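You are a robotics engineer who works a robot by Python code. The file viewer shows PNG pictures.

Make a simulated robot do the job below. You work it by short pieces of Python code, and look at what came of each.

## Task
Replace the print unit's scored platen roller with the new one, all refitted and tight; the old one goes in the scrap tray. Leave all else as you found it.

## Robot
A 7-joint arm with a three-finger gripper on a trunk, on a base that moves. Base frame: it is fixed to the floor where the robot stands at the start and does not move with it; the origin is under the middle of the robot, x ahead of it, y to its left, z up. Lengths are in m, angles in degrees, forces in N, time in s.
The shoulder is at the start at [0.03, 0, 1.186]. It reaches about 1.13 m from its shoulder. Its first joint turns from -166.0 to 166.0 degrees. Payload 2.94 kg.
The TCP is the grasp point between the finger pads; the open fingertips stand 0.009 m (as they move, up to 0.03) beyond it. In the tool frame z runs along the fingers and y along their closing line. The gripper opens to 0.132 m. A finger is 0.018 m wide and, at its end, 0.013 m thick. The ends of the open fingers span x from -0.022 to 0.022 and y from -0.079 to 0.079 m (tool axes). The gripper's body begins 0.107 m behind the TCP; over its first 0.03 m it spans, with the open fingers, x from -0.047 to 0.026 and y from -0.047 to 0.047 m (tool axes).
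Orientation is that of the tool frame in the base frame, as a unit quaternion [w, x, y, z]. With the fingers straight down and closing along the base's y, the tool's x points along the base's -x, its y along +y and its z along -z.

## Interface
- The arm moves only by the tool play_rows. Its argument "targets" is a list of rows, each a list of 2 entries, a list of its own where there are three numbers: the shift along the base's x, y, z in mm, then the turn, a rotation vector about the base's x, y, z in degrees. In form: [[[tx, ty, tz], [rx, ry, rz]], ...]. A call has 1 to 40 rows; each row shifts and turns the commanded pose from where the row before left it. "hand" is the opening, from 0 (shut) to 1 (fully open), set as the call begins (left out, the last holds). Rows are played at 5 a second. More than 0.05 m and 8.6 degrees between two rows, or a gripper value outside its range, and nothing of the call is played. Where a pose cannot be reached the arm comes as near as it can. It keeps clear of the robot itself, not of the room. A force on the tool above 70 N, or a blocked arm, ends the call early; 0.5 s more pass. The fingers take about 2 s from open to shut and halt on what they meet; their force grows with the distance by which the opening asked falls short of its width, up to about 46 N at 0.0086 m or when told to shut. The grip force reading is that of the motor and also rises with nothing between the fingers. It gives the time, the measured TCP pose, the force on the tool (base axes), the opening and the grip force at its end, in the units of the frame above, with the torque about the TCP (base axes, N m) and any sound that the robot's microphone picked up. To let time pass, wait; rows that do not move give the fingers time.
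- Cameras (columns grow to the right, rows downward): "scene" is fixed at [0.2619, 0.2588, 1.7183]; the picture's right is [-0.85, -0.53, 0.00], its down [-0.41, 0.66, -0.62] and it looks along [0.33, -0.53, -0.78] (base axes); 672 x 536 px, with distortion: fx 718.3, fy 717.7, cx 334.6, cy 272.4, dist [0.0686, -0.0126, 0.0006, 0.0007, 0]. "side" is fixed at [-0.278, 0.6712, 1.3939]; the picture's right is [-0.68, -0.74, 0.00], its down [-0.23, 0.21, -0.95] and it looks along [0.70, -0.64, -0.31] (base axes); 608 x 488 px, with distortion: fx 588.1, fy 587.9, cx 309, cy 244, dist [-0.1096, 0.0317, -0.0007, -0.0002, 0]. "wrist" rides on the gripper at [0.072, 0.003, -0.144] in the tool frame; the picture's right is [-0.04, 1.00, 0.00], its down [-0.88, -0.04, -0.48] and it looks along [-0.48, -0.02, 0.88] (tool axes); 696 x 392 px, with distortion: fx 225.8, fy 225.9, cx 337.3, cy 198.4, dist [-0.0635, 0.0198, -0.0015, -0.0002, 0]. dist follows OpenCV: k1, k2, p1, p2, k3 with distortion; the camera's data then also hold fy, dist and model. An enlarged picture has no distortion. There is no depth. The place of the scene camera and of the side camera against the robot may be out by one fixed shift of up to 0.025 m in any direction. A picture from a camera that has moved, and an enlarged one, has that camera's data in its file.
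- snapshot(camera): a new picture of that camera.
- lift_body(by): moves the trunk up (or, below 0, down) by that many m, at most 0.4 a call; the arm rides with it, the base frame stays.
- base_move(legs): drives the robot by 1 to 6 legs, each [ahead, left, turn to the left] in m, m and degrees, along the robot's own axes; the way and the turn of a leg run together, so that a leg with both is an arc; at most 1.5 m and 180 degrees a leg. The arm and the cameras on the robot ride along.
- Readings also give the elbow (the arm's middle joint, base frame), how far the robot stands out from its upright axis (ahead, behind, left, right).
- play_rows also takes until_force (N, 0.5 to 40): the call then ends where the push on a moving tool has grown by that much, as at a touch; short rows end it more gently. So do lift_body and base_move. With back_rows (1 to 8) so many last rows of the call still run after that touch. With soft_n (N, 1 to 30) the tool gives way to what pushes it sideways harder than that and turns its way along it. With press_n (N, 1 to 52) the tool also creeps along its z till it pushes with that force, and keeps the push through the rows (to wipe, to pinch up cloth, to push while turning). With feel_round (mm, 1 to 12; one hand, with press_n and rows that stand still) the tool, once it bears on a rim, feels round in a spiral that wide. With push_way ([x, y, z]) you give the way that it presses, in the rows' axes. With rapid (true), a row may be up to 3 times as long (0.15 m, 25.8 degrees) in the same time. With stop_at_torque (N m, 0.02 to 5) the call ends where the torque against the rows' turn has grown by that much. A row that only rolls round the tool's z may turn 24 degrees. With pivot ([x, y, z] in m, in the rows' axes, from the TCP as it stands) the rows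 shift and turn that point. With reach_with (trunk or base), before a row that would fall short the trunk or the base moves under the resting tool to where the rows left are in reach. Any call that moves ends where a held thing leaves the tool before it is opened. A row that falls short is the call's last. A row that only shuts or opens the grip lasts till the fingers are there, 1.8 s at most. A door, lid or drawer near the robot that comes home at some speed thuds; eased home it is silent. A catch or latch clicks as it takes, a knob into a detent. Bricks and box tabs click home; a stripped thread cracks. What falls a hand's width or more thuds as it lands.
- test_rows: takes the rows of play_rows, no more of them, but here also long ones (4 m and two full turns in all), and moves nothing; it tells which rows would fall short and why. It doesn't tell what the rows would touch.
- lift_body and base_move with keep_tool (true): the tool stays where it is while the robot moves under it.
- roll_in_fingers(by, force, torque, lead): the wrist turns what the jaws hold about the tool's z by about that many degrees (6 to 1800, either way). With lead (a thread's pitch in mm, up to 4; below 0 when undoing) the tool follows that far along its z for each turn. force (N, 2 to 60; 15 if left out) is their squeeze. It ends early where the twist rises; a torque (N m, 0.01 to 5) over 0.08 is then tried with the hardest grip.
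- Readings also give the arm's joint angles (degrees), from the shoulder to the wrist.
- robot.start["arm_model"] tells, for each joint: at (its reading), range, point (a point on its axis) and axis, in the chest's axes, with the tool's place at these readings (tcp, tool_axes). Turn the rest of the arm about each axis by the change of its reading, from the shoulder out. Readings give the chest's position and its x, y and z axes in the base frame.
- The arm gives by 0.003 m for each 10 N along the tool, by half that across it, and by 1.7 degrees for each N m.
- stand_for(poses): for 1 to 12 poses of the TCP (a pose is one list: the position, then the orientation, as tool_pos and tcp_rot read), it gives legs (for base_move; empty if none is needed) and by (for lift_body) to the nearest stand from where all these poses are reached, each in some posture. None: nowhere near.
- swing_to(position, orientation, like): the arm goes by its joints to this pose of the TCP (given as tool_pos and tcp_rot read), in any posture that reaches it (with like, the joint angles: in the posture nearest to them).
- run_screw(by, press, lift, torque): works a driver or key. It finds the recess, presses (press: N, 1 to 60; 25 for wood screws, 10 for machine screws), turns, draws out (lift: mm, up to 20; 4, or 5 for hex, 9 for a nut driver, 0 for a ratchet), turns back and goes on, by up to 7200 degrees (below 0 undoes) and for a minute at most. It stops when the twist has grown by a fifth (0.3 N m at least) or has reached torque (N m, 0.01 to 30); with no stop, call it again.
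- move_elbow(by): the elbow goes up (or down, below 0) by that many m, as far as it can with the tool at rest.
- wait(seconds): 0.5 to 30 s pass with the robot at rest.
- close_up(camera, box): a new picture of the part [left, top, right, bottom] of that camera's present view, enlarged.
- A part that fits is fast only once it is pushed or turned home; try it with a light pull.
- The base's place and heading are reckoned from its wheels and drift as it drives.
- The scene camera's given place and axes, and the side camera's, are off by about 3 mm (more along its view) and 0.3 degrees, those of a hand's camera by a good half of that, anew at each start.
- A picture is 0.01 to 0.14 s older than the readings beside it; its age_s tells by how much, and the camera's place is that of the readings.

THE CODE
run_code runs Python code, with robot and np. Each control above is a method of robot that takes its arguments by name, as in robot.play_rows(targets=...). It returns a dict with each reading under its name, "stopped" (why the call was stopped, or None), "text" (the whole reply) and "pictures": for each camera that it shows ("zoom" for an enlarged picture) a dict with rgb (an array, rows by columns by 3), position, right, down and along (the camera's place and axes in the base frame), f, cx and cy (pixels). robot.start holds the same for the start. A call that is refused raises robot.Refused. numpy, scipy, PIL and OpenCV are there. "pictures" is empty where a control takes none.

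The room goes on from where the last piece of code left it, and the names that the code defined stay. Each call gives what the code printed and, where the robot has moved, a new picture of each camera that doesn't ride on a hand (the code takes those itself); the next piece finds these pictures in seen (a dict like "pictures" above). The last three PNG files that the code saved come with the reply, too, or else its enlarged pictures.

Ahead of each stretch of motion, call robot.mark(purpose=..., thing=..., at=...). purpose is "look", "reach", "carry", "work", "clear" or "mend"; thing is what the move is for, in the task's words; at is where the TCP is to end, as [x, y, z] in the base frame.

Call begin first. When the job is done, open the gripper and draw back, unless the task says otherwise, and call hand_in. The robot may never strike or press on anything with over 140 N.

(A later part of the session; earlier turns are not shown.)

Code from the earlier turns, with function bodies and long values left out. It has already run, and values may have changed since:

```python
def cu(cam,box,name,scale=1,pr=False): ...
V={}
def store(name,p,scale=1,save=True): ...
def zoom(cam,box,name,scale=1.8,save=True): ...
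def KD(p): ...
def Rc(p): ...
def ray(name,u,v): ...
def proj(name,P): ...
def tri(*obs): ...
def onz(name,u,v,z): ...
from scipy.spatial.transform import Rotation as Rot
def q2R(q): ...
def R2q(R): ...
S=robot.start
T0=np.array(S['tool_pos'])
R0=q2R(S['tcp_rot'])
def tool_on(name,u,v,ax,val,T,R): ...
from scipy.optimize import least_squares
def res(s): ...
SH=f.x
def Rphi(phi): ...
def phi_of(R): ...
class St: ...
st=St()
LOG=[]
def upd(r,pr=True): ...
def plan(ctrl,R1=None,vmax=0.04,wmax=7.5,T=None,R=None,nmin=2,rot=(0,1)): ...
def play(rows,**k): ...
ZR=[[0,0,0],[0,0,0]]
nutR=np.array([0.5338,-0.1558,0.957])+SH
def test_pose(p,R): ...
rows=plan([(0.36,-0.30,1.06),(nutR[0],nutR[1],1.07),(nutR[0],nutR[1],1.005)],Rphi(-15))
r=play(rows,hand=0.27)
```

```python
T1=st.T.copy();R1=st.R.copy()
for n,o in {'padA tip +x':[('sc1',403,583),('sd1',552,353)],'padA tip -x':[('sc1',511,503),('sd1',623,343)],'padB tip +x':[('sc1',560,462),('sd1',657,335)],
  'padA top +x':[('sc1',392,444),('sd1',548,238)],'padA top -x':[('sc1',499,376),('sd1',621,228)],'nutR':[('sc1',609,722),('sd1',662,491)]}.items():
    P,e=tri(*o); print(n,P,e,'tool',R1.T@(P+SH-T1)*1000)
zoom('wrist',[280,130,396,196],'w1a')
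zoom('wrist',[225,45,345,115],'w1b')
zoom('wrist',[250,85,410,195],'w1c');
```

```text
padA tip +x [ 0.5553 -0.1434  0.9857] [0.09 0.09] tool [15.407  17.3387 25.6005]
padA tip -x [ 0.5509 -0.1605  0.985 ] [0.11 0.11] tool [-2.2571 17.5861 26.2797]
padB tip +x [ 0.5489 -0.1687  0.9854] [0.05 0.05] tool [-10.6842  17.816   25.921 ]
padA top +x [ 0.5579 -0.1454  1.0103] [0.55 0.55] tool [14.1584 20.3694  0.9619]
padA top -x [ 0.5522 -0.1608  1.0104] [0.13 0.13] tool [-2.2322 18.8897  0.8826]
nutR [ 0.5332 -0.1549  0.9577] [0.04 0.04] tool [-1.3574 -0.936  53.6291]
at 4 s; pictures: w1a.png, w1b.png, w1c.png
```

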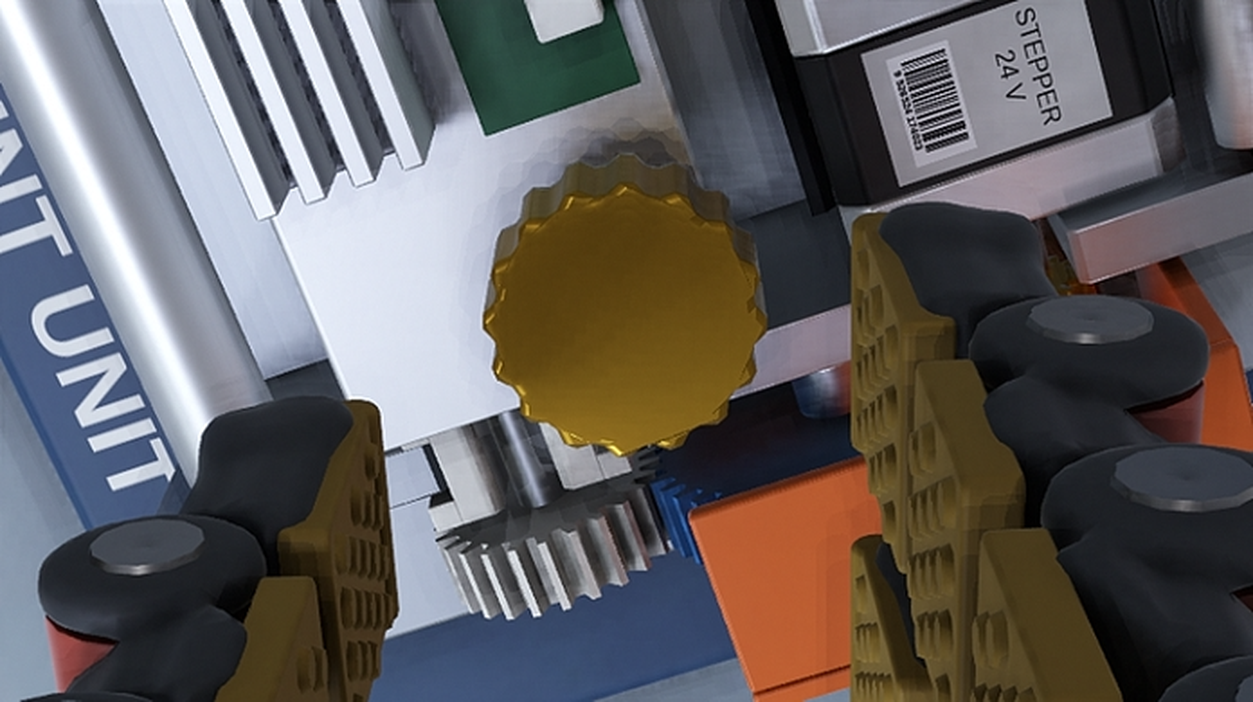

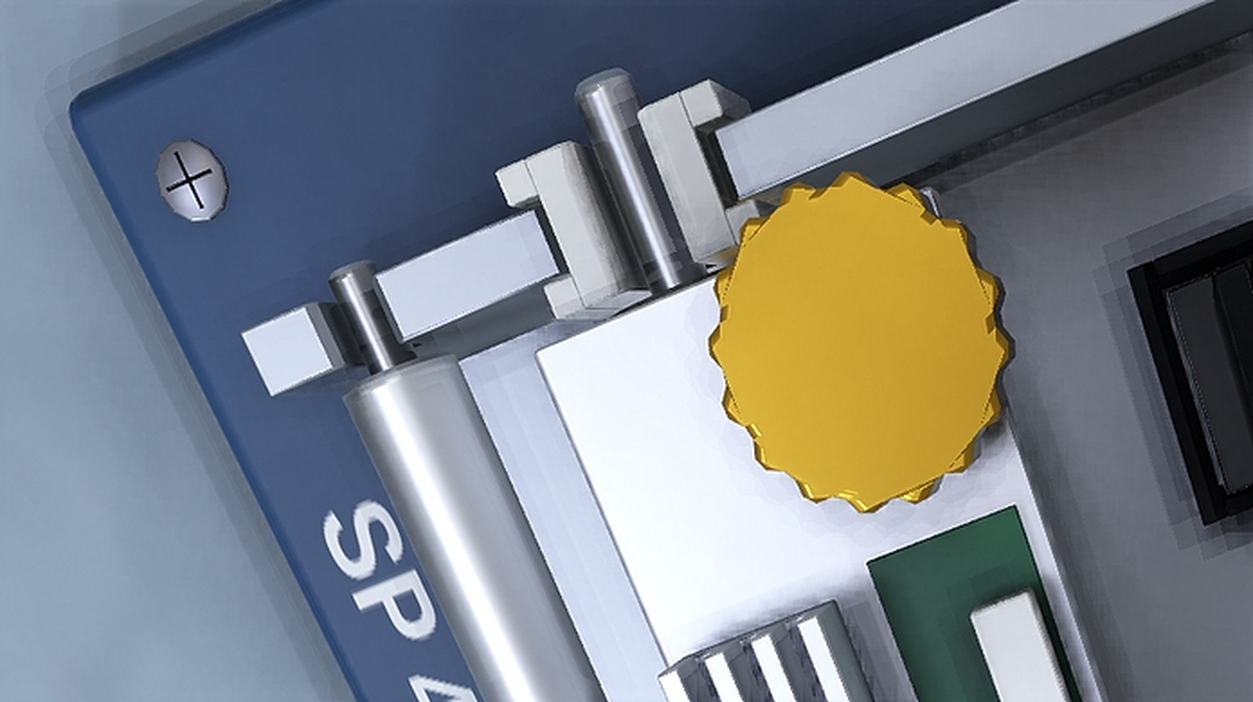

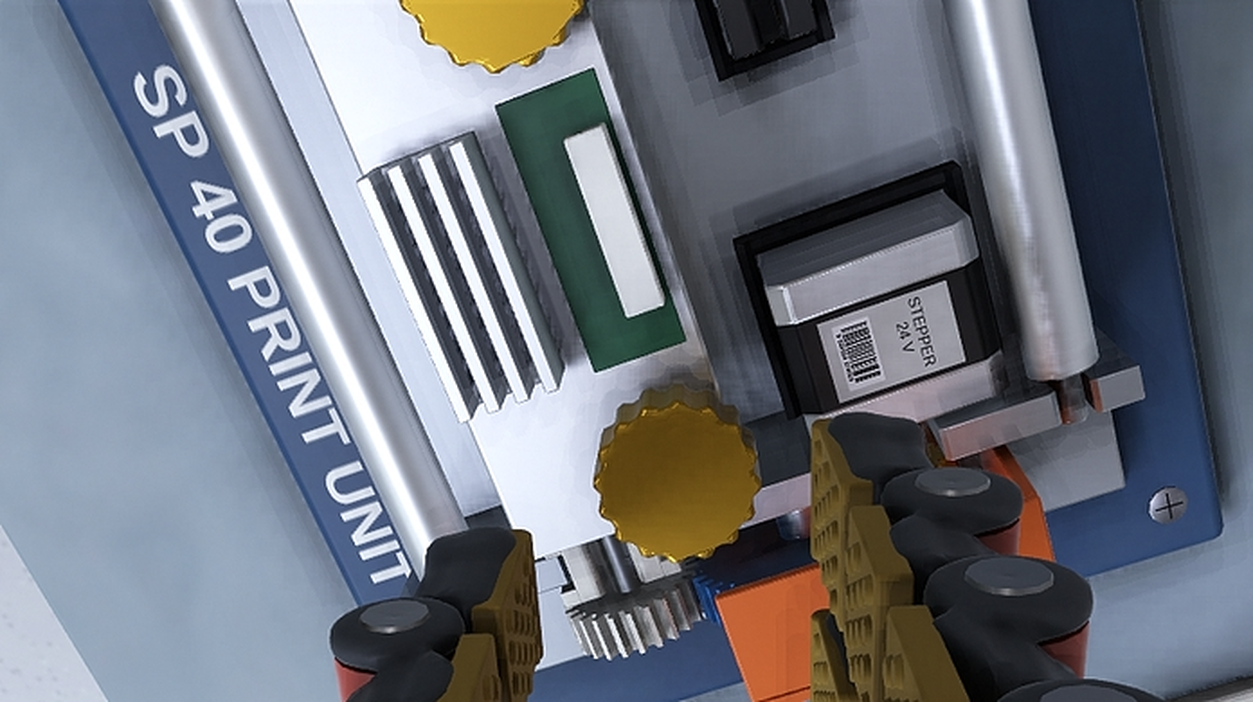

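```python
for n in ['u_sc','sc1','u_sd','sd1','w1','w1a']: print(n,{a:b for a,b in V[n].items() if a not in('rgb','dist')})
POSE={}   # wrist pictures: tool pose at the time
for n in ['w0','wa','wb','wc','f1','f2']: POSE[n]=(T0,R0)
for n in ['w1','w1a','w1b','w1c']: POSE[n]=(T1,R1)
for n in ['w0','w1']:
    T,R=POSE[n]; print(R.T@(V[n]['position']-T), R.T@Rc(V[n]).T)
```

```text
u_sc {'position': array([0.2619, 0.2588, 1.7183]), 'right': array([-0.8488, -0.5287,  0.    ]), 'down': array([-0.4136,  0.664 , -0.623 ]), 'along': array([ 0.3294, -0.5288, -0.7822]), 'f': 4303.0, 'cx': 477.2, 'cy': -285.1, 'age_s': 0.095, 's': 1.8, 'sx': 1.8005952380952381, 'sy': 1.7992565055762082}
sc1 {'position': array([0.2619, 0.2588, 1.7183]), 'right': array([-0.8488, -0.5287,  0.    ]), 'down': array([-0.4136,  0.664 , -0.623 ]), 'along': array([ 0.3294, -0.5288, -0.7822]), 'f': 4023.6, 'cx': 389.8, 'cy': 13.5, 'age_s': 0.078, 's': 1.8, 'sx': 1.8005952380952381, 'sy': 1.7992565055762082}
u_sd {'position': array([-0.278 ,  0.6712,  1.3939]), 'right': array([-0.6775, -0.7355,  0.    ]), 'down': array([-0.2296,  0.2115, -0.95  ]), 'along': array([ 0.6988, -0.6436, -0.3122]), 'f': 3239.3, 'cx': 215.2, 'cy': -25.4, 'age_s': 0.086, 's': 1.8, 'sx': 1.799342105263158, 'sy': 1.800411522633745}
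sd1 {'position': array([-0.278 ,  0.6712,  1.3939]), 'right': array([-0.6775, -0.7355,  0.    ]), 'down': array([-0.2296,  0.2115, -0.95  ]), 'along': array([ 0.6988, -0.6436, -0.3122]), 'f': 3239.3, 'cx': 215.4, 'cy': 132.4, 'age_s': 0.069, 's': 1.8, 'sx': 1.799342105263158, 'sy': 1.800411522633745}
w1 {'position': array([ 0.5613, -0.1047,  1.1493]), 'right': array([ 0.9532, -0.3023, -0.0048]), 'down': array([-0.2638, -0.839 ,  0.4759]), 'along': array([-0.1479, -0.4524, -0.8795]), 'f': 225.8, 'cx': 337.3, 'cy': 198.4, 'fy': 225.9, 'model': 'radial', 'age_s': 0.085, 's': 1.8, 'sx': 1.8002873563218391, 'sy': 1.8010204081632653}
w1a {'position': array([ 0.5613, -0.1047,  1.1493]), 'right': array([ 0.9532, -0.3023, -0.0048]), 'down': array([-0.2638, -0.839 ,  0.4759]), 'along': array([-0.1479, -0.4524, -0.8795]), 'f': 1322.6, 'cx': 343.7, 'cy': 403.5, 'age_s': 0.085, 's': 1.8, 'sx': 1.8002873563218391, 'sy': 1.8}
[ 0.071   0.0031 -0.1433] [[-0.0456 -0.8787 -0.4752]
 [ 0.999  -0.0397 -0.0224]
 [ 0.0008 -0.4757  0.8796]]
[ 0.0713  0.0044 -0.1442] [[-0.0433 -0.8795 -0.4739]
 [ 0.9991 -0.0364 -0.0238]
 [ 0.0036 -0.4745  0.8803]]
at 4 s; pictures: none, as the robot has not moved
```

```python
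CAMOF={}
def camkind(n):
    p=V[n]['position']
    if np.allclose(p,S['pictures']['scene']['position'],atol=2e-3): return 'scene'
    if np.allclose(p,S['pictures']['side']['position'],atol=2e-3): return 'side'
    return 'wrist'
STOP={n:0 for n in ['w0','wa','wb','wc','f1','f2']}; STOP.update({n:1 for n in ['w1','w1a','w1b','w1c','sc1','sd1']})
STOPS={0:dict(T=T0,R=R0,gap=.1321,cam='w0'),1:dict(T=T1,R=R1,gap=.0362,cam='w1')}
OBS={
 'nutL':[('u_sc',428,695),('u_sd2',304,404),('w1b',862,342),('wc',636,581)],
 'nutR':[('u_sc',759,228),('u_sd2',724,251),('w1a',625,320.5)],
 'headFL':[('u_sc2',664,421),('u_sd2',424,624),('w1b',536,352),('wc',665,446)],
 'headFR':[('u_sc',1019,353),('u_sd2',956,422)],
 'headBL':[('u_sc2',374,262),('u_sd2',192,538)],
 'hsFL':[('u_sc',726,702),('u_sd2',583,456),('w1b',659,673),('w1c',358,180)],
 'hsFR':[('u_sc',886,467),('u_sd2',789,378),('w1a',257,220),('w1c',461,421)],
 'hsBR':[('u_sc',769,410),('u_sd2',695,344),('w1a',424,165)],
 'hsBL':[('u_sc',607,643),('u_sd2',485,423),('w1b',816,617)],
 'connFL':[('u_sc',541,591),('u_sd2',440,437),('w1b',971,613),('w1c',564,141)],
 'pcbFL':[('u_sc',568,688),('u_sd2',450,503),('w1c',496,106),('w1b',867,563)],
 'pcbFR':[('u_sc',746,433),('w1c',594,372),('w1a',485,135)],
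 'pcbBR':[('u_sc',639,375),('w1c',684,342),('w1a',638,82)],
 'wallFLo':[('u_sc2',845,697),('u_sd2',537,857),('w1b',241,332),('wc',707,306)],
 'wallFLi':[('u_sc2',868,659),('u_sd2',573,845),('w1b',272,395)],
 'bushLof':[('u_sc2',596,585),('u_sd2',330,776),('w1b',496,168)],
 'bushLob':[('u_sc2',431,497),('u_sd2',197,722),('w1b',710,80)],
 'cover':[('u_sc',880,142),('u_sd2',866,292),('w1a',690,512)],
 'scrFL':[('unit',387,482),('u_sd',530,805),('w1b',190,181),('wc',666,129)],
 'scrBL':[('unit',103,322),('u_sd',5,569)],
 'scrFR':[('unit',567,195),('p_sd',277,677),('wb',767,289)],
 'scrBR':[('sc1',322,438),('w1c',1167,504)],
 'brdFL':[('parts',424,510),('p_sd',474,653),('wb',467,202)],
 'brdFR':[('parts',629,172),('p_sd',1035,391),('wa',192,236)],
 'brdBR':[('parts',273,32),('p_sd',393,212)],
 'brdBL':[('parts',30,323),('u_sd2',445,267),('w1',866,330)],
 'platenEnd':[('u_sc2',496,605),('u_sd2',238,823)],
 'guideEnd':[('u_sc2',751,686),('u_sd2',460,883)],
}
# pad tip corners: (picture,u,v,x edge,side)
FOBS=[('sc1',403,583,.022,1),('sd1',552,353,.022,1),('sc1',511,503,.004,1),('sd1',623,343,.004,1),('sc1',560,462,-.004,1),('sd1',657,335,-.004,1),('sc1',667,385,-.022,1),
 ('w1a',854,215,.022,1),('w1a',851,447,.004,1),('w1a',853,540,-.004,1),('w1a',379,404,.009,-1),('w1a',398,612,-.009,-1),
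 ('f1',391,143,.022,1),('f1',361,333,.004,1),('f1',347,411,-.004,1),('f1',322,579,-.022,1),('f2',797,175,.009,-1),('f2',839,347,-.009,-1)]
SAMEZ=[['nutL','nutR'],['headFL','headFR','headBL'],['hsFL','hsFR','hsBR','hsBL'],['scrFL','scrBL','scrFR','scrBR'],['brdFL','brdFR','brdBR','brdBL'],['pcbFL','pcbFR','pcbBR']]
CT0=np.array([0.0715,0.0035,-0.1438]); CR0=Rot.from_matrix([R0.T@Rc(V['w0']).T,R1.T@Rc(V['w1']).T]).mean().as_matrix()
def nrm(n,u,v):
    o,d=ray(n,u,v); c=Rc(V[n])@d; return c[:2]/c[2]
def rv2(v): return Rot.from_rotvec(v).as_matrix()
def BA(pr=True):
    names=list(OBS); ns=sorted(STOPS)
    ob=[(i,n,nrm(n,u,v),V[n]['f']*V[n]['sx']) for i,k in enumerate(names) for n,u,v in OBS[k]]
    fo=[(n,nrm(n,u,v),V[n]['f']*V[n]['sx'],x,s) for n,u,v,x,s in FOBS]
    kind={n:camkind(n) for n in V}
    base={k:(np.array(S['pictures'][k]['position']),Rc(S['pictures'][k]).T) for k in('scene','side')}
    def unpack(x):
        c={}
        for j,k in enumerate(('scene','side')): c[k]=(base[k][0]+x[0:3]+x[3+6*j:6+6*j],rv2(x[6+6*j:9+6*j])@base[k][1])
        ct=CT0+x[15:18]; cr=rv2(x[18:21])@CR0; tp={}
        for j,s in enumerate(ns):
            y=x[23+7*j:30+7*j]; tp[s]=(STOPS[s]['T']+y[:3],rv2(y[3:6])@STOPS[s]['R'],y[6])
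        return c,ct,cr,tp,x[23+7*len(ns):].reshape(-1,3)
    def res(x):
        c,ct,cr,tp,P=unpack(x); r=[]
        def cam(n):
            if kind[n]!='wrist': return c[kind[n]]
            T,R,_=tp[STOP[n]]; return T+R@ct,R@cr
        for i,n,m,f in ob:
            o,Rm=cam(n); q=Rm.T@(P[i]-o); r+=list((q[:2]/q[2]-m)*f/2)
        for n,m,f,xx,s in fo:
            T,R,tz=tp[STOP[n]]; ctr=0 if s<0 else np.sign(xx)*.013
            p=T+R@np.array([xx-np.sign(xx-ctr)*x[21],s*(STOPS[STOP[n]]['gap']/2+x[22]),tz])
            o,Rm=cam(n); q=Rm.T@(p-o); r+=list((q[:2]/q[2]-m)*f/2.5)
        r+=list(x[0:3]/.02)
        for j in(0,1): r+=list(x[3+6*j:6+6*j]/.003)+list(x[6+6*j:9+6*j]/np.radians(.3))
        r+=list(x[15:18]/.0017)+list(x[18:21]/np.radians(.2))+[(x[21]-.0003)/.0003,x[22]/.0005]
        for j,s in enumerate(ns):
            y=x[23+7*j:30+7*j]; r+=list(y[:3]/.0007)+list(y[3:6]/np.radians(.15))
            g=STOPS[s]['gap']; r.append((y[6]-.009)/.0007 if g>.13 else (y[6]-.029)/.003)
            T,R,_=tp[s]; w=V[STOPS[s]['cam']]
            r+=list((T+R@CT0-w['position'])/.0007)+list(Rot.from_matrix(R@CR0@Rc(w)).as_rotvec()/np.radians(.15))
        for g in SAMEZ:
            z=np.array([P[names.index(k)][2] for k in g]); r+=list((z-z.mean())/.0002)
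        return np.array(r)
    P0=[PT[k] if k in PT else tri(*[o for o in OBS[k]][:2])[0] for k in names]
    x0=np.r_[np.zeros(23),np.tile([0,0,0,0,0,0,.025],len(ns)),np.ravel(P0)]
    f=least_squares(res,x0,loss='soft_l1',f_scale=1.5,x_scale=1e-3)
    c,ct,cr,tp,P=unpack(f.x); PT.update(dict(zip(names,P))); CAL.update(c=c,ct=ct,cr=cr,tp=tp,x=f.x)
    if pr:
        print('cost',f.cost,'shift',f.x[:3],'wrist',ct,np.degrees(f.x[18:21]),'inset,gap',f.x[21:23])
        for s in ns: print('stop',s,tp[s][0],(tp[s][0]-STOPS[s]['T'])*1000,np.degrees(Rot.from_matrix(tp[s][1]@STOPS[s]['R'].T).as_rotvec()),'tip',tp[s][2])
        e=f.fun[:2*len(ob)].reshape(-1,2)*2
        print('big',[(names[o[0]],o[1],np.round(q,1)) for o,q in zip(ob,e) if np.abs(q).max()>3.5]); print('fing',np.round(f.fun[2*len(ob):2*len(ob)+2*len(fo)]*2.5,1))
PT={};CAL={}
BA()
for k,v in PT.items(): print(k,v)
```

```text
cost 32.61280866617553 shift [ 0.0009 -0.0081 -0.0071] wrist [ 0.0731  0.0036 -0.1422] [ 0.0227 -0.0286 -0.0445] inset,gap [0.     0.0001]
stop 0 [ 0.1785 -0.4658  1.0459] [ 0.2539 -0.0164 -0.3901] [ 0.035   0.0219 -0.0224] tip 0.008673314501568705
stop 1 [ 0.5385 -0.173   1.0056] [ 0.3405 -0.3914  0.3691] [-0.0367  0.0674  0.0552] tip 0.030412445554392133
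big [('cover', 'w1a', array([-0.6,  3.9]))]
fing [ 0.6 -0.2  0.5  0.3  1.6 -2.3  2.2 -2.9  1.2  2.1  0.7 -0.8  0.5 -1.1 -0.4  1.2  1.9 -3.8 -0.4 -1.1 -0.6 -1.8  0.9  0.6  0.1  0.1 -0.4  0.2  0.8
  1.7 -0.4 -2.4 -1.2  0.2  0.7 -1. ]
nutL [ 0.5384 -0.0965  0.9464]
nutR [ 0.5402 -0.1687  0.9464]
headFL [ 0.5083 -0.0876  0.9298]
headFR [ 0.5108 -0.1796  0.9296]
headBL [ 0.5471 -0.0868  0.9295]
hsFL [ 0.5108 -0.1155  0.9424]
hsFR [ 0.5118 -0.1513  0.9424]
hsBR [ 0.5274 -0.151   0.9424]
hsBL [ 0.5263 -0.1151  0.9423]
connFL [ 0.5389 -0.1198  0.9355]
pcbFL [ 0.5307 -0.113   0.9313]
pcbFR [ 0.5317 -0.1527  0.9312]
pcbBR [ 0.5465 -0.1524  0.9313]
wallFLo [ 0.4777 -0.0763  0.9139]
wallFLi [ 0.4779 -0.082   0.9136]
bushLof [ 0.5077 -0.0719  0.9159]
bushLob [ 0.5295 -0.0714  0.9159]
cover [ 0.539  -0.1929  0.9349]
scrFL [ 0.4641 -0.0564  0.8705]
scrBL [ 0.6228 -0.0524  0.8705]
scrFR [ 0.4688 -0.233   0.8705]
scrBR [ 0.6272 -0.2283  0.8705]
brdFL [ 0.4473 -0.2936  0.8661]
brdFR [ 0.4553 -0.5975  0.8661]
brdBR [ 0.7202 -0.5913  0.8661]
brdBL [ 0.7121 -0.2867  0.8661]
platenEnd [ 0.5185 -0.0676  0.9077]
guideEnd [ 0.4887 -0.0745  0.9077]
at 4 s; pictures: none, as the robot has not moved
```

```python
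TIP=0.0304
Tt=CAL['tp'][1][0]
goal=PT['nutR']+[0,0,TIP-0.0033]
d=goal-Tt; print(d)
robot.mark(purpose="reach",thing="right thumb nut of the print head",at=[float(a) for a in goal])
rows=plan([st.T+[d[0],d[1],-0.008],st.T+[d[0],d[1],-0.016],st.T+d],vmax=0.010)
r=play(rows)
zoom('side',[295,245,365,301],'sd2',2)
zoom('scene',[280,300,372,374],'sc2')
zoom('wrist',[280,140,396,206],'w2a');
```

```text
[ 0.0016  0.0043 -0.0321]
t=5.5 T=[ 0.5398 -0.1692  0.9729] phi=-15.11 zax=[-0.0012  0.0016 -1.    ] F=[ 0.3 -0.5  0.7] M=[0.01 0.06 0.03] gap=0.0362 gf=0.0 stop=None j7=86.6
at 6 s; pictures: scene, side, sd2.png, sc2.png, w2a.png
```

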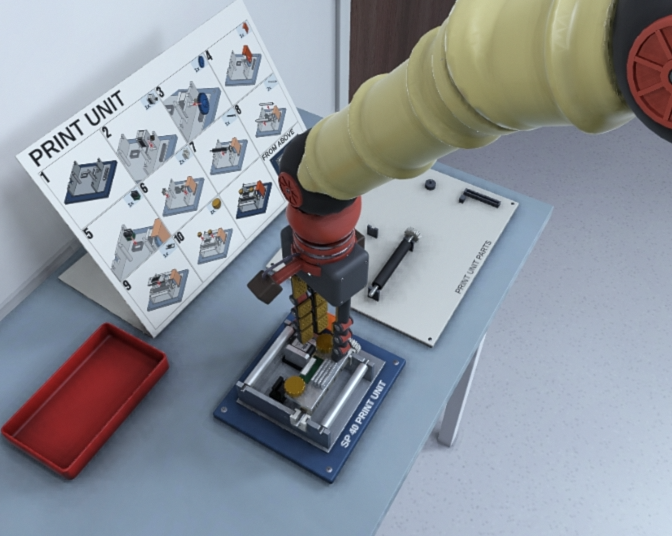

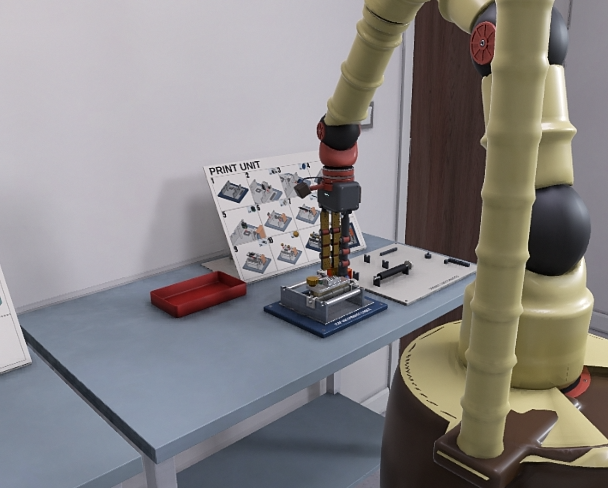

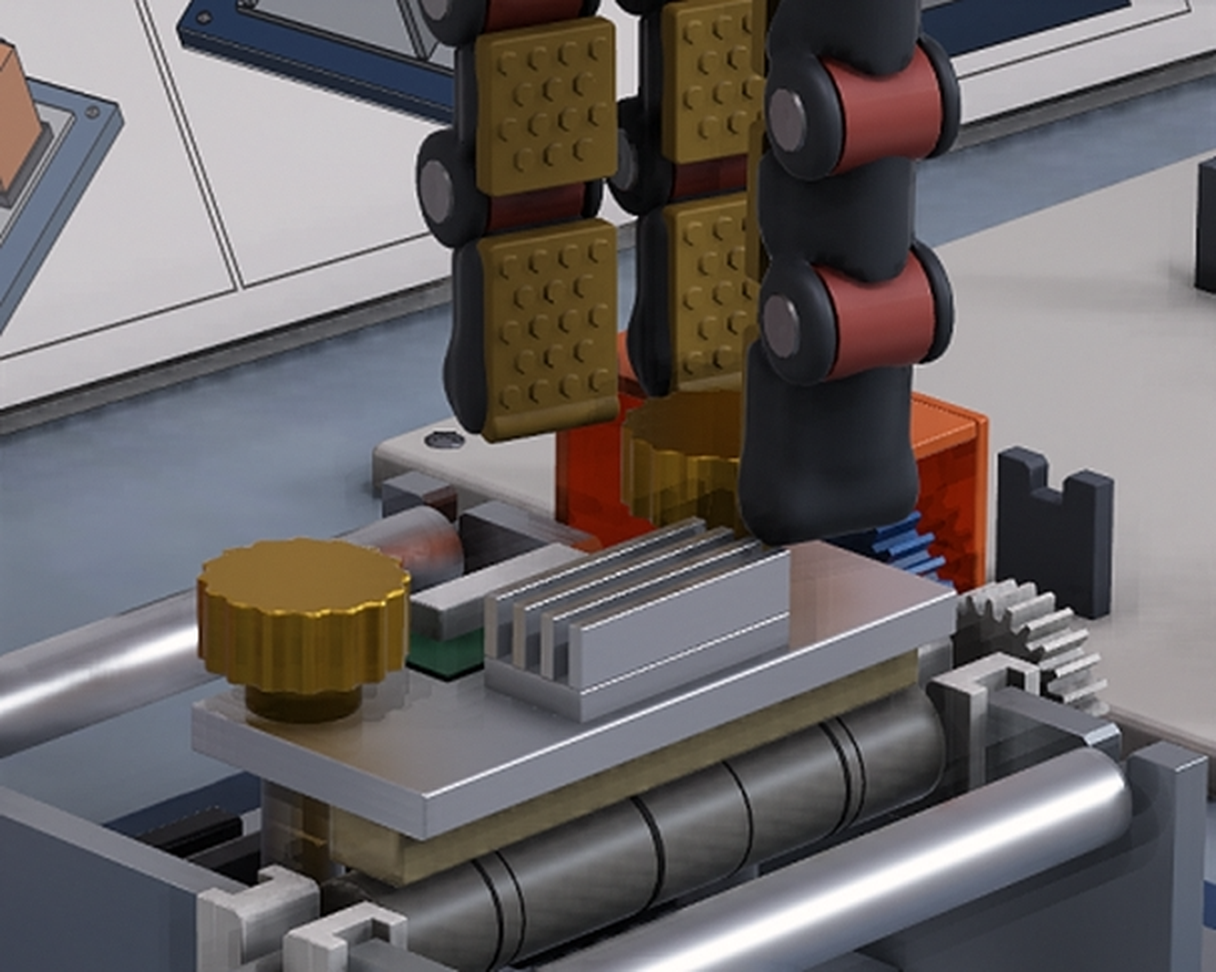

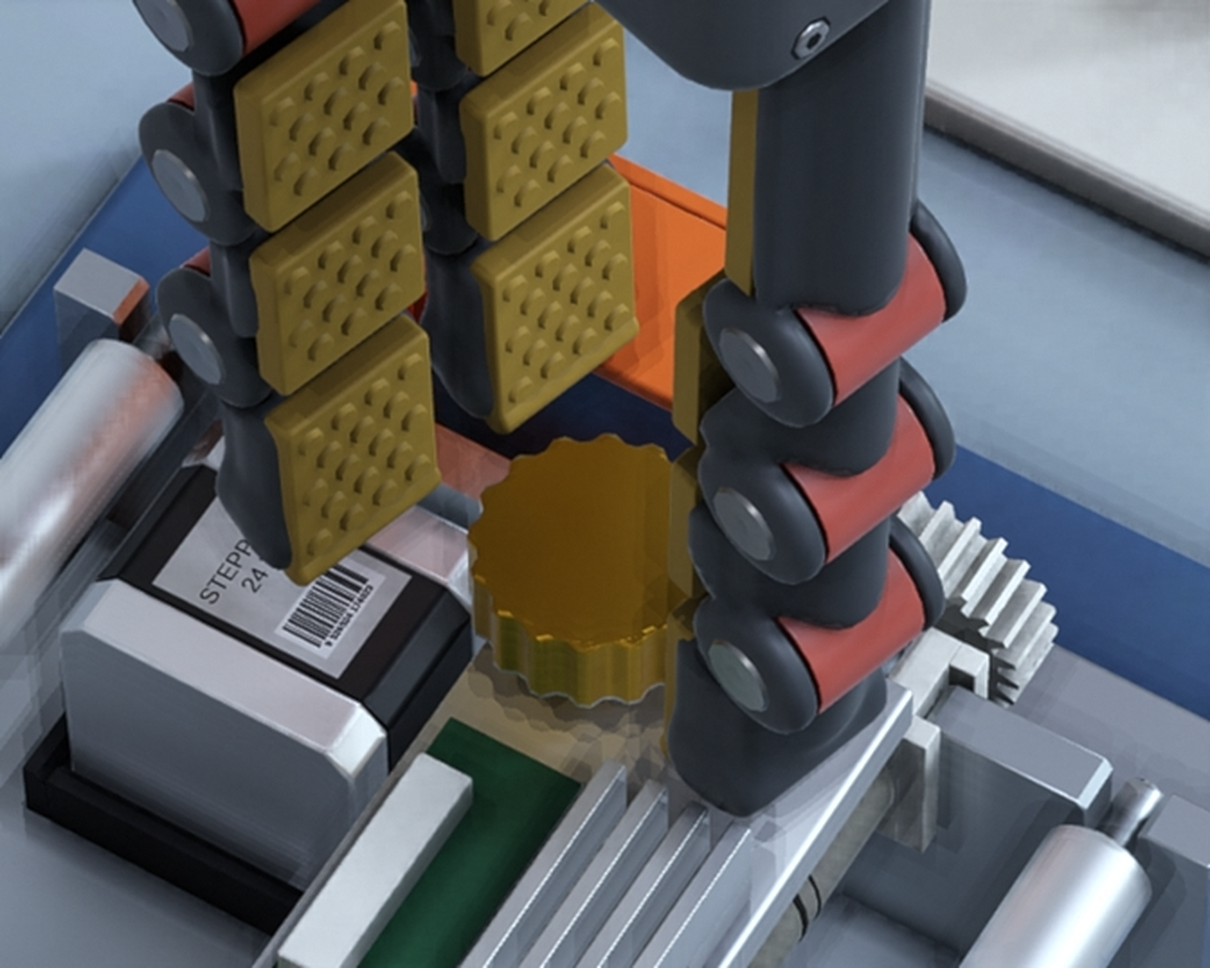

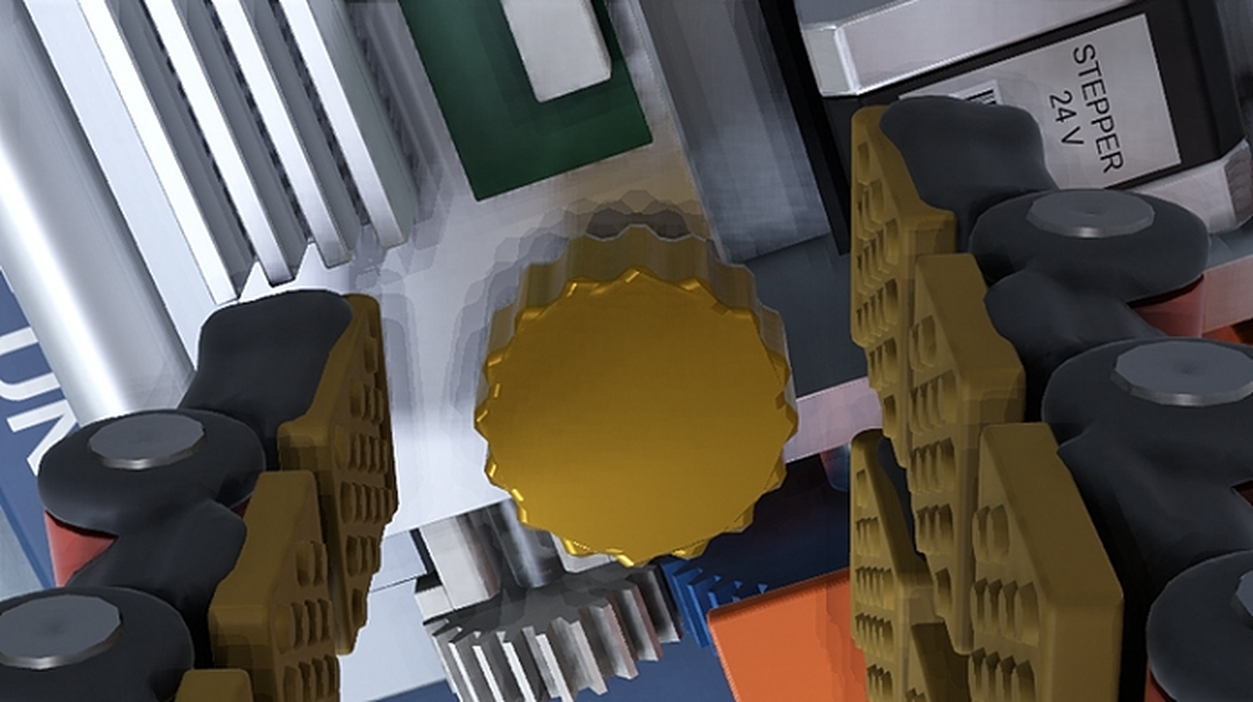

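```python
def addstop(names,cam):
    k=max(STOPS)+1; STOPS[k]=dict(T=st.T.copy(),R=st.R.copy(),gap=st.last['finger_gap'],cam=cam)
    for n in names: STOP[n]=k
    return k
k=addstop(['sd2','sc2','w2a'],'w2a')
for n,o in {'nutR':('w2a',636,417),'pcbFR':('w2a',477,200),'pcbBR':('w2a',651,142),'hsFR':('w2a',219,306),'hsBR':('w2a',404,244),'cover':('w2a',705,610)}.items(): OBS[n].append(o)
FOBS+=[('sd2',491,442,.022,1),('sd2',619,421,.004,1),('sc2',302,586,.022,1),('sc2',441,481,.004,1),('sc2',503,433,-.004,1),('sc2',639,331,-.022,1),('w2a',854,108,.022,1),('w2a',379,298,.009,-1),('w2a',398,506,-.009,-1)]
BA()
T,R,tz=CAL['tp'][k]; print('nut in tool',R.T@(PT['nutR']-T)*1000,'tip z',T[2]-tz,'hs',PT['hsBR'][2])
```

```text
cost 44.91468435286079 shift [ 0.0022 -0.0092 -0.008 ] wrist [ 0.0733  0.0037 -0.1424] [ 0.0486 -0.0692 -0.0135] inset,gap [0.     0.0001]
stop 0 [ 0.1785 -0.4658  1.0459] [ 0.34   -0.0123 -0.4187] [ 0.0226  0.0196 -0.0239] tip 0.008603591125827892
stop 1 [ 0.5386 -0.1735  1.0055] [ 0.4004 -0.8659  0.3064] [-0.0635  0.0689  0.0943] tip 0.030343796372959062
stop 2 [ 0.5393 -0.1681  0.9735] [-0.4745  1.0673  0.5723] [-0.0529  0.0133  0.0331] tip 0.03058467651371775
big [('cover', 'u_sc', array([-4.2,  2.5])), ('cover', 'w2a', array([0.8, 4.5]))]
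fing [ 0.6 -0.4  0.3  1.2  1.7 -2.7  2.1 -2.1  1.3  1.6  0.6 -0.   0.8 -1.7  0.2  1.5  2.6 -3.8  0.3 -1.2 -0.8 -1.5  0.8  0.6  0.1  0.3 -0.3  0.2  1.
  1.6 -0.3 -2.8 -0.7  0.6  1.3 -0.9  2.5 -1.8  1.4 -5.   0.5  1.5  0.1  0.8 -0.1  1.7 -0.8  0.5  0.   1.  -1.  -2.9  0.6 -0.7]
nut in tool [-0.5818  1.1682 26.8409] tip z 0.9428876458248611 hs 0.9426832722552463
at 6 s; pictures: none, as the robot has not moved
```

```python
robot.mark(purpose="work",thing="right thumb nut of the print head",at=[float(a) for a in st.T])
d=R@np.array([-0.58,0.84,0]); d[2]=0.0
r=play([[list(map(float,d)),[0,0,0]],ZR,ZR,ZR,ZR,ZR],hand=0.1)
zoom('wrist',[280,140,396,206],'w3a');
for a in (2,2,3):
    r=play([[[0,0,0],[0,0,a]]])
zoom('wrist',[280,140,396,206],'w3b');
```

```text
t=6.8 T=[ 0.5409 -0.1691  0.974 ] phi=-15.11 zax=[-0.004  0.002 -1.   ] F=[-2.7  0.8  1.5] M=[0.05 0.07 0.03] gap=0.0231 gf=41.4 stop=None j7=86.5
t=7.4 T=[ 0.5409 -0.1691  0.974 ] phi=-13.32 zax=[-0.0025  0.0031 -1.    ] F=[-1.3  2.   3. ] M=[ 0.04 -0.05 -0.08] gap=0.0231 gf=41.3 stop=None j7=84.6
t=7.8 T=[ 0.5409 -0.1691  0.974 ] phi=-11.36 zax=[-0.0053  0.0034 -1.    ] F=[-2.5  2.   0.2] M=[ 0.01 -0.02 -0.06] gap=0.0231 gf=41.6 stop=None j7=82.7
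t=8.2 T=[ 0.5409 -0.1691  0.9741] phi=-8.35 zax=[-0.0054  0.0032 -1.    ] F=[-1.7  2.8 -0.6] M=[-0.01 -0.05 -0.09] gap=0.0231 gf=41.7 stop=None j7=79.7
at 8 s; pictures: scene, side, w3a.png, w3b.png
```

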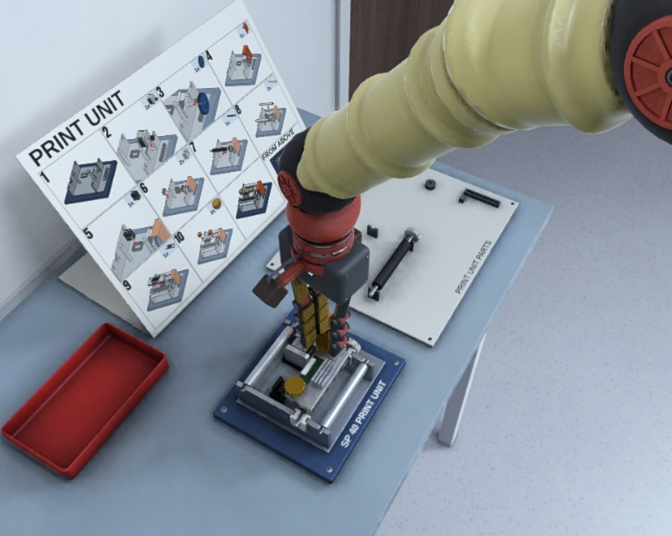

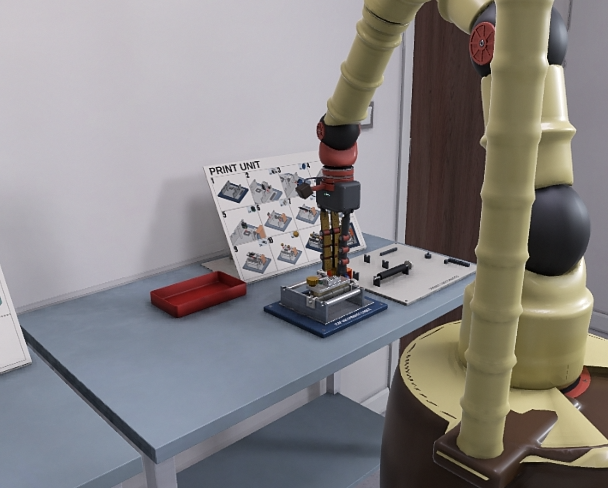

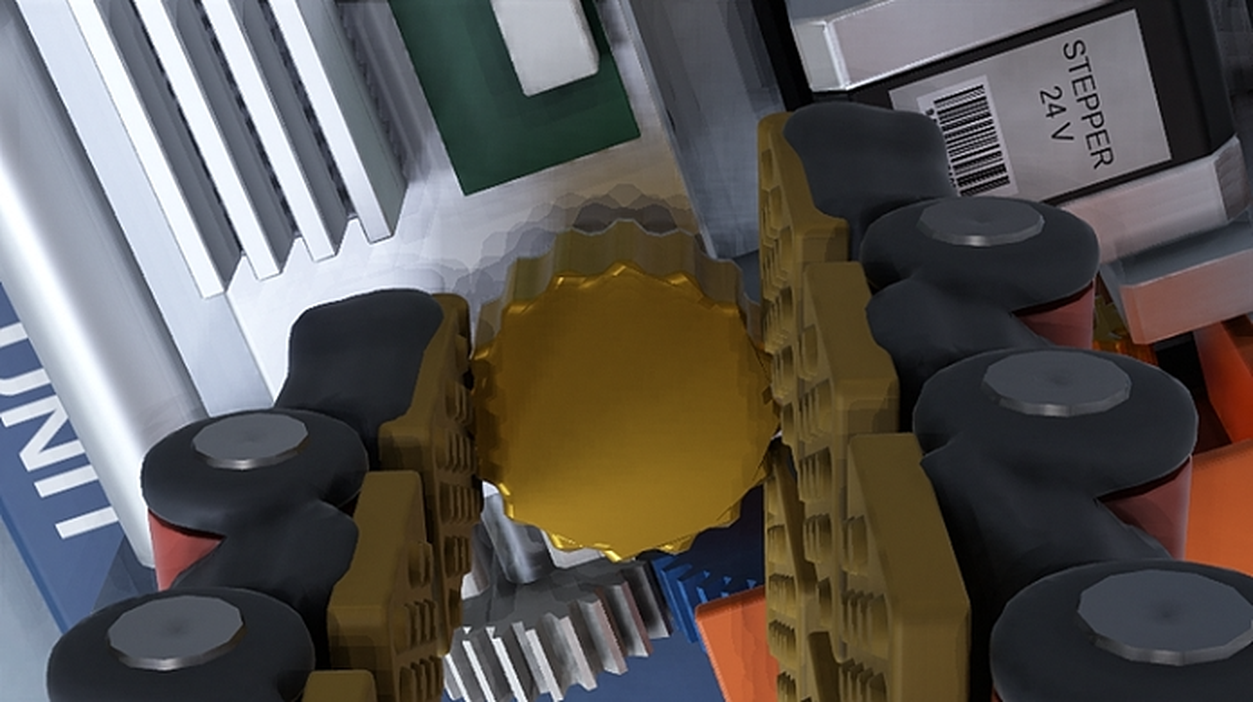

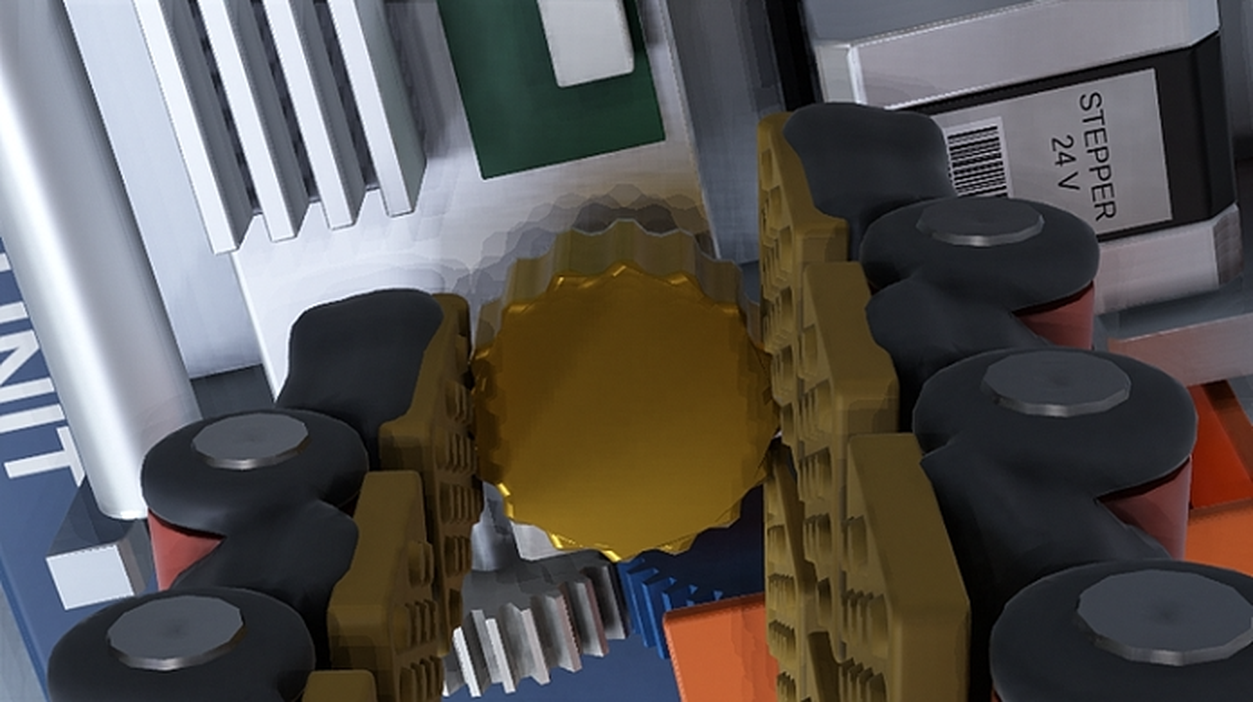

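```python
r=play([[[0,0,0.05],[0,0,20]]]*3)
r=play([ZR,[[0,0,0.2],[0,0,-22]],[[0,0,0.2],[0,0,-22]],[[0,0,0.1],[0,0,-22]]],hand=0.25)
r=robot.roll_in_fingers(by=-360,force=25,lead=-0.8); upd(r); print(r['text'])
zoom('side',[295,245,365,301],'sd3',2)
zoom('wrist',[280,140,396,206],'w4a');
```

```text
t=9.3 T=[ 0.5407 -0.1694  0.9742] phi=51.93 zax=[-0.0025 -0.0012 -1.    ] F=[ 2.1 -0.2  2.7] M=[-0.02 -0.04 -0.02] gap=0.0231 gf=41.3 stop=None j7=19.8
t=11.7 T=[ 0.5389 -0.1697  0.9758] phi=-14.22 zax=[-0.0056  0.0007 -1.    ] F=[ 0.7  0.5 -0.5] M=[-0.02 -0.03  0.  ] gap=0.0329 gf=0.1 stop=None j7=85.8
t=13.9 T=[ 0.5393 -0.1702  0.9757] phi=-14.22 zax=[-0.0084  0.0011 -1.    ] F=[ 0.   0.  -0.4] M=[-0.03  0.02 -0.01] gap=0.0 gf=38.0 stop=the jaws are shut, and hold nothing j7=85.8
clock: 13.9
tool_pos: [0.5393, -0.1702, 0.9757]
tcp_rot: [-0.003, 0.789, 0.614, -0.003]
ft_force: [0.0, 0.0, -0.4]
mean force: [0.28, 0.02, 0.04]
ft_torque: [-0.03, 0.02, -0.01]
finger_gap: 0.0
grasp_force: 38.0
joint angles: [18.5, 14.5, 28.3, 97.5, -0.1, 39.9, 85.8]
elbow: [0.257, -0.076, 1.5401]
trunk travel left (down, up): [-0.25, 0.29]
robot x, y, heading: [-0.0015, -0.0002, -0.0]
stands out: [0.604, 0.27, 0.27, 0.27]
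chest position: [0.0052, -0.0002, 1.1855]
chest axes: [[1.0, 0.0, -0.0044], [0.0, 1.0, 0.0004], [0.0044, -0.0004, 1.0]]
fingers rolled: 0.0
strokes: 0
stopped: the jaws are shut, and hold nothing
at 14 s; pictures: scene, side, sd3.png, w4a.png
```

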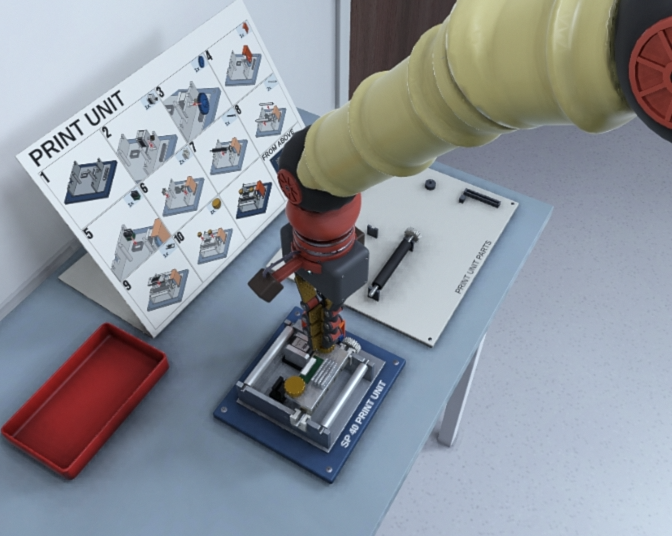

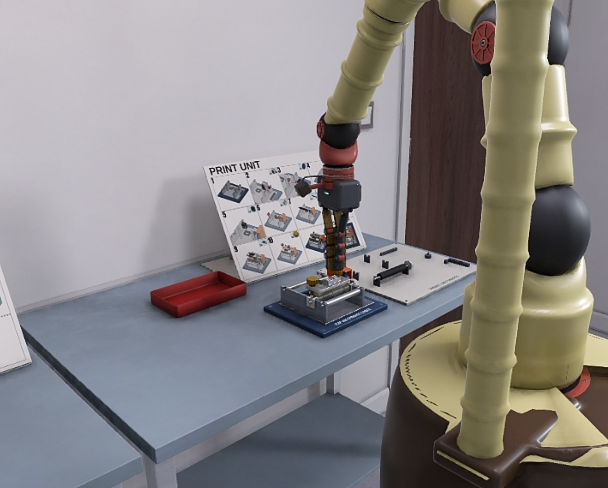

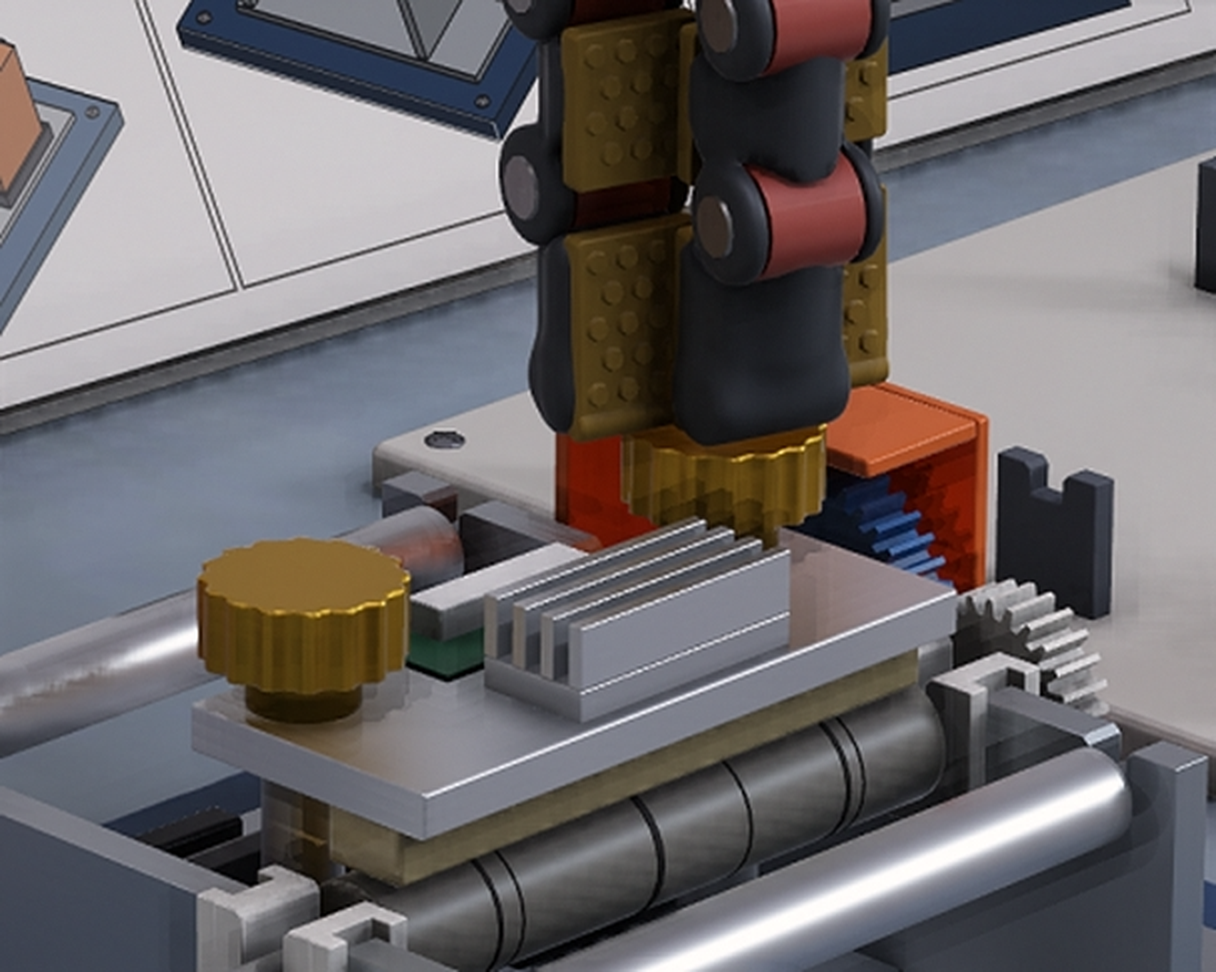

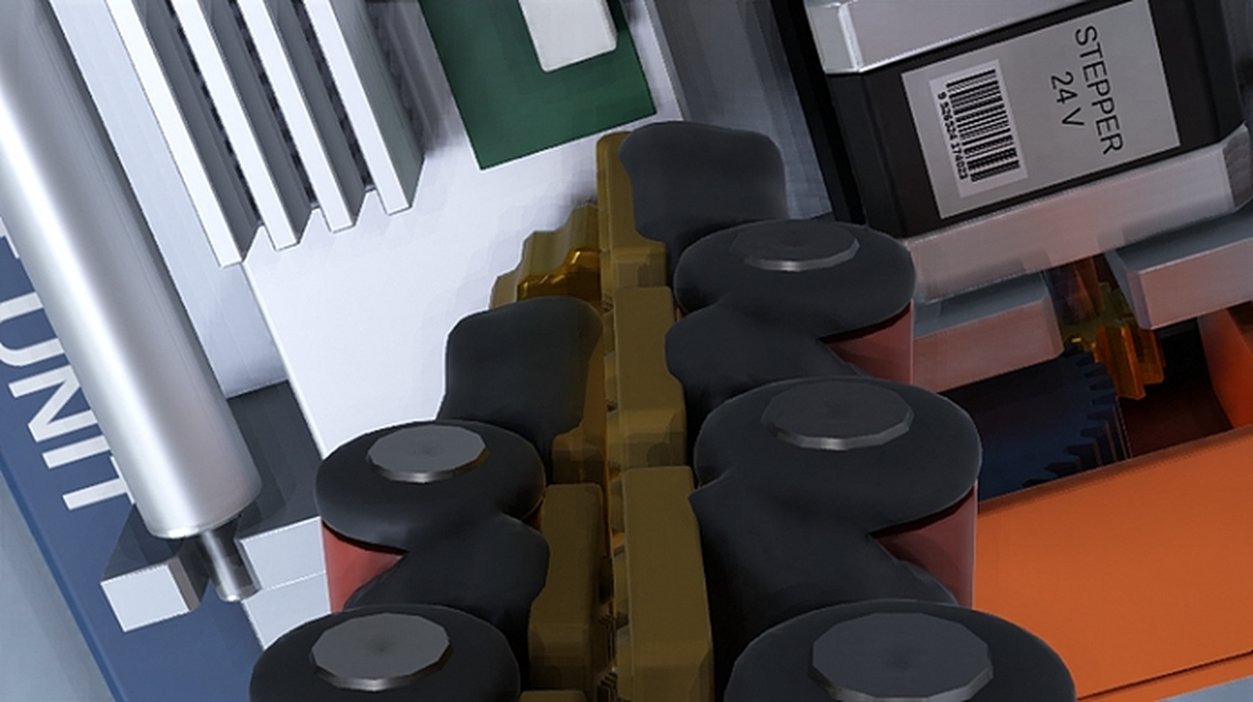

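```python
for l in LOG: print(l['clock'],l['tool_pos'],l['joint angles'],l['elbow'],l['chest position'],l['chest axes'][2])
zoom('scene',[280,300,372,374],'sc3')
k=addstop(['sd3','sc3','w4a'],'w4a')
```

```text
3.9 [0.5382, -0.1726, 1.0052] [18.9, 13.0, 26.1, 98.2, -0.1, 42.7, 86.3] [0.2435, -0.0736, 1.5503] [0.0049, -0.0001, 1.1856] [0.0041, -0.0003, 1.0]
5.5 [0.5398, -0.1692, 0.9729] [18.4, 14.9, 27.8, 98.1, 0.1, 39.1, 86.6] [0.259, -0.0765, 1.5354] [0.0051, -0.0002, 1.1856] [0.0043, -0.0004, 1.0]
6.8 [0.5409, -0.1691, 0.974] [18.5, 15.2, 27.7, 97.8, 0.2, 39.4, 86.5] [0.2568, -0.0781, 1.5385] [0.0048, 0.0, 1.1856] [0.004, -0.0002, 1.0]
7.4 [0.5409, -0.1691, 0.974] [18.5, 15.2, 27.7, 97.8, 0.2, 39.4, 84.6] [0.2592, -0.0762, 1.539] [0.0047, 0.0004, 1.1856] [0.004, 0.0001, 1.0]
7.8 [0.5409, -0.1691, 0.974] [18.5, 15.1, 27.8, 97.8, 0.2, 39.4, 82.7] [0.2566, -0.0763, 1.5378] [0.005, 0.0003, 1.1855] [0.0042, 0.0, 1.0]
8.2 [0.5409, -0.1691, 0.9741] [18.5, 15.1, 27.8, 97.9, 0.2, 39.3, 79.7] [0.2609, -0.0768, 1.5378] [0.0051, 0.0003, 1.1855] [0.0043, 0.0, 1.0]
9.3 [0.5407, -0.1694, 0.9742] [18.4, 14.8, 28.1, 97.8, -0.2, 39.2, 19.8] [0.2609, -0.0768, 1.5378] [0.0051, -0.0001, 1.1856] [0.0043, -0.0003, 1.0]
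11.7 [0.5389, -0.1697, 0.9758] [18.5, 14.4, 28.3, 97.6, -0.1, 39.8, 85.8] [0.2563, -0.072, 1.5364] [0.0051, -0.0001, 1.1856] [0.0043, -0.0004, 1.0]
13.9 [0.5393, -0.1702, 0.9757] [18.5, 14.5, 28.3, 97.5, -0.1, 39.9, 85.8] [0.257, -0.076, 1.5401] [0.0052, -0.0002, 1.1855] [0.0044, -0.0004, 1.0]
at 14 s; pictures: sc3.png
```

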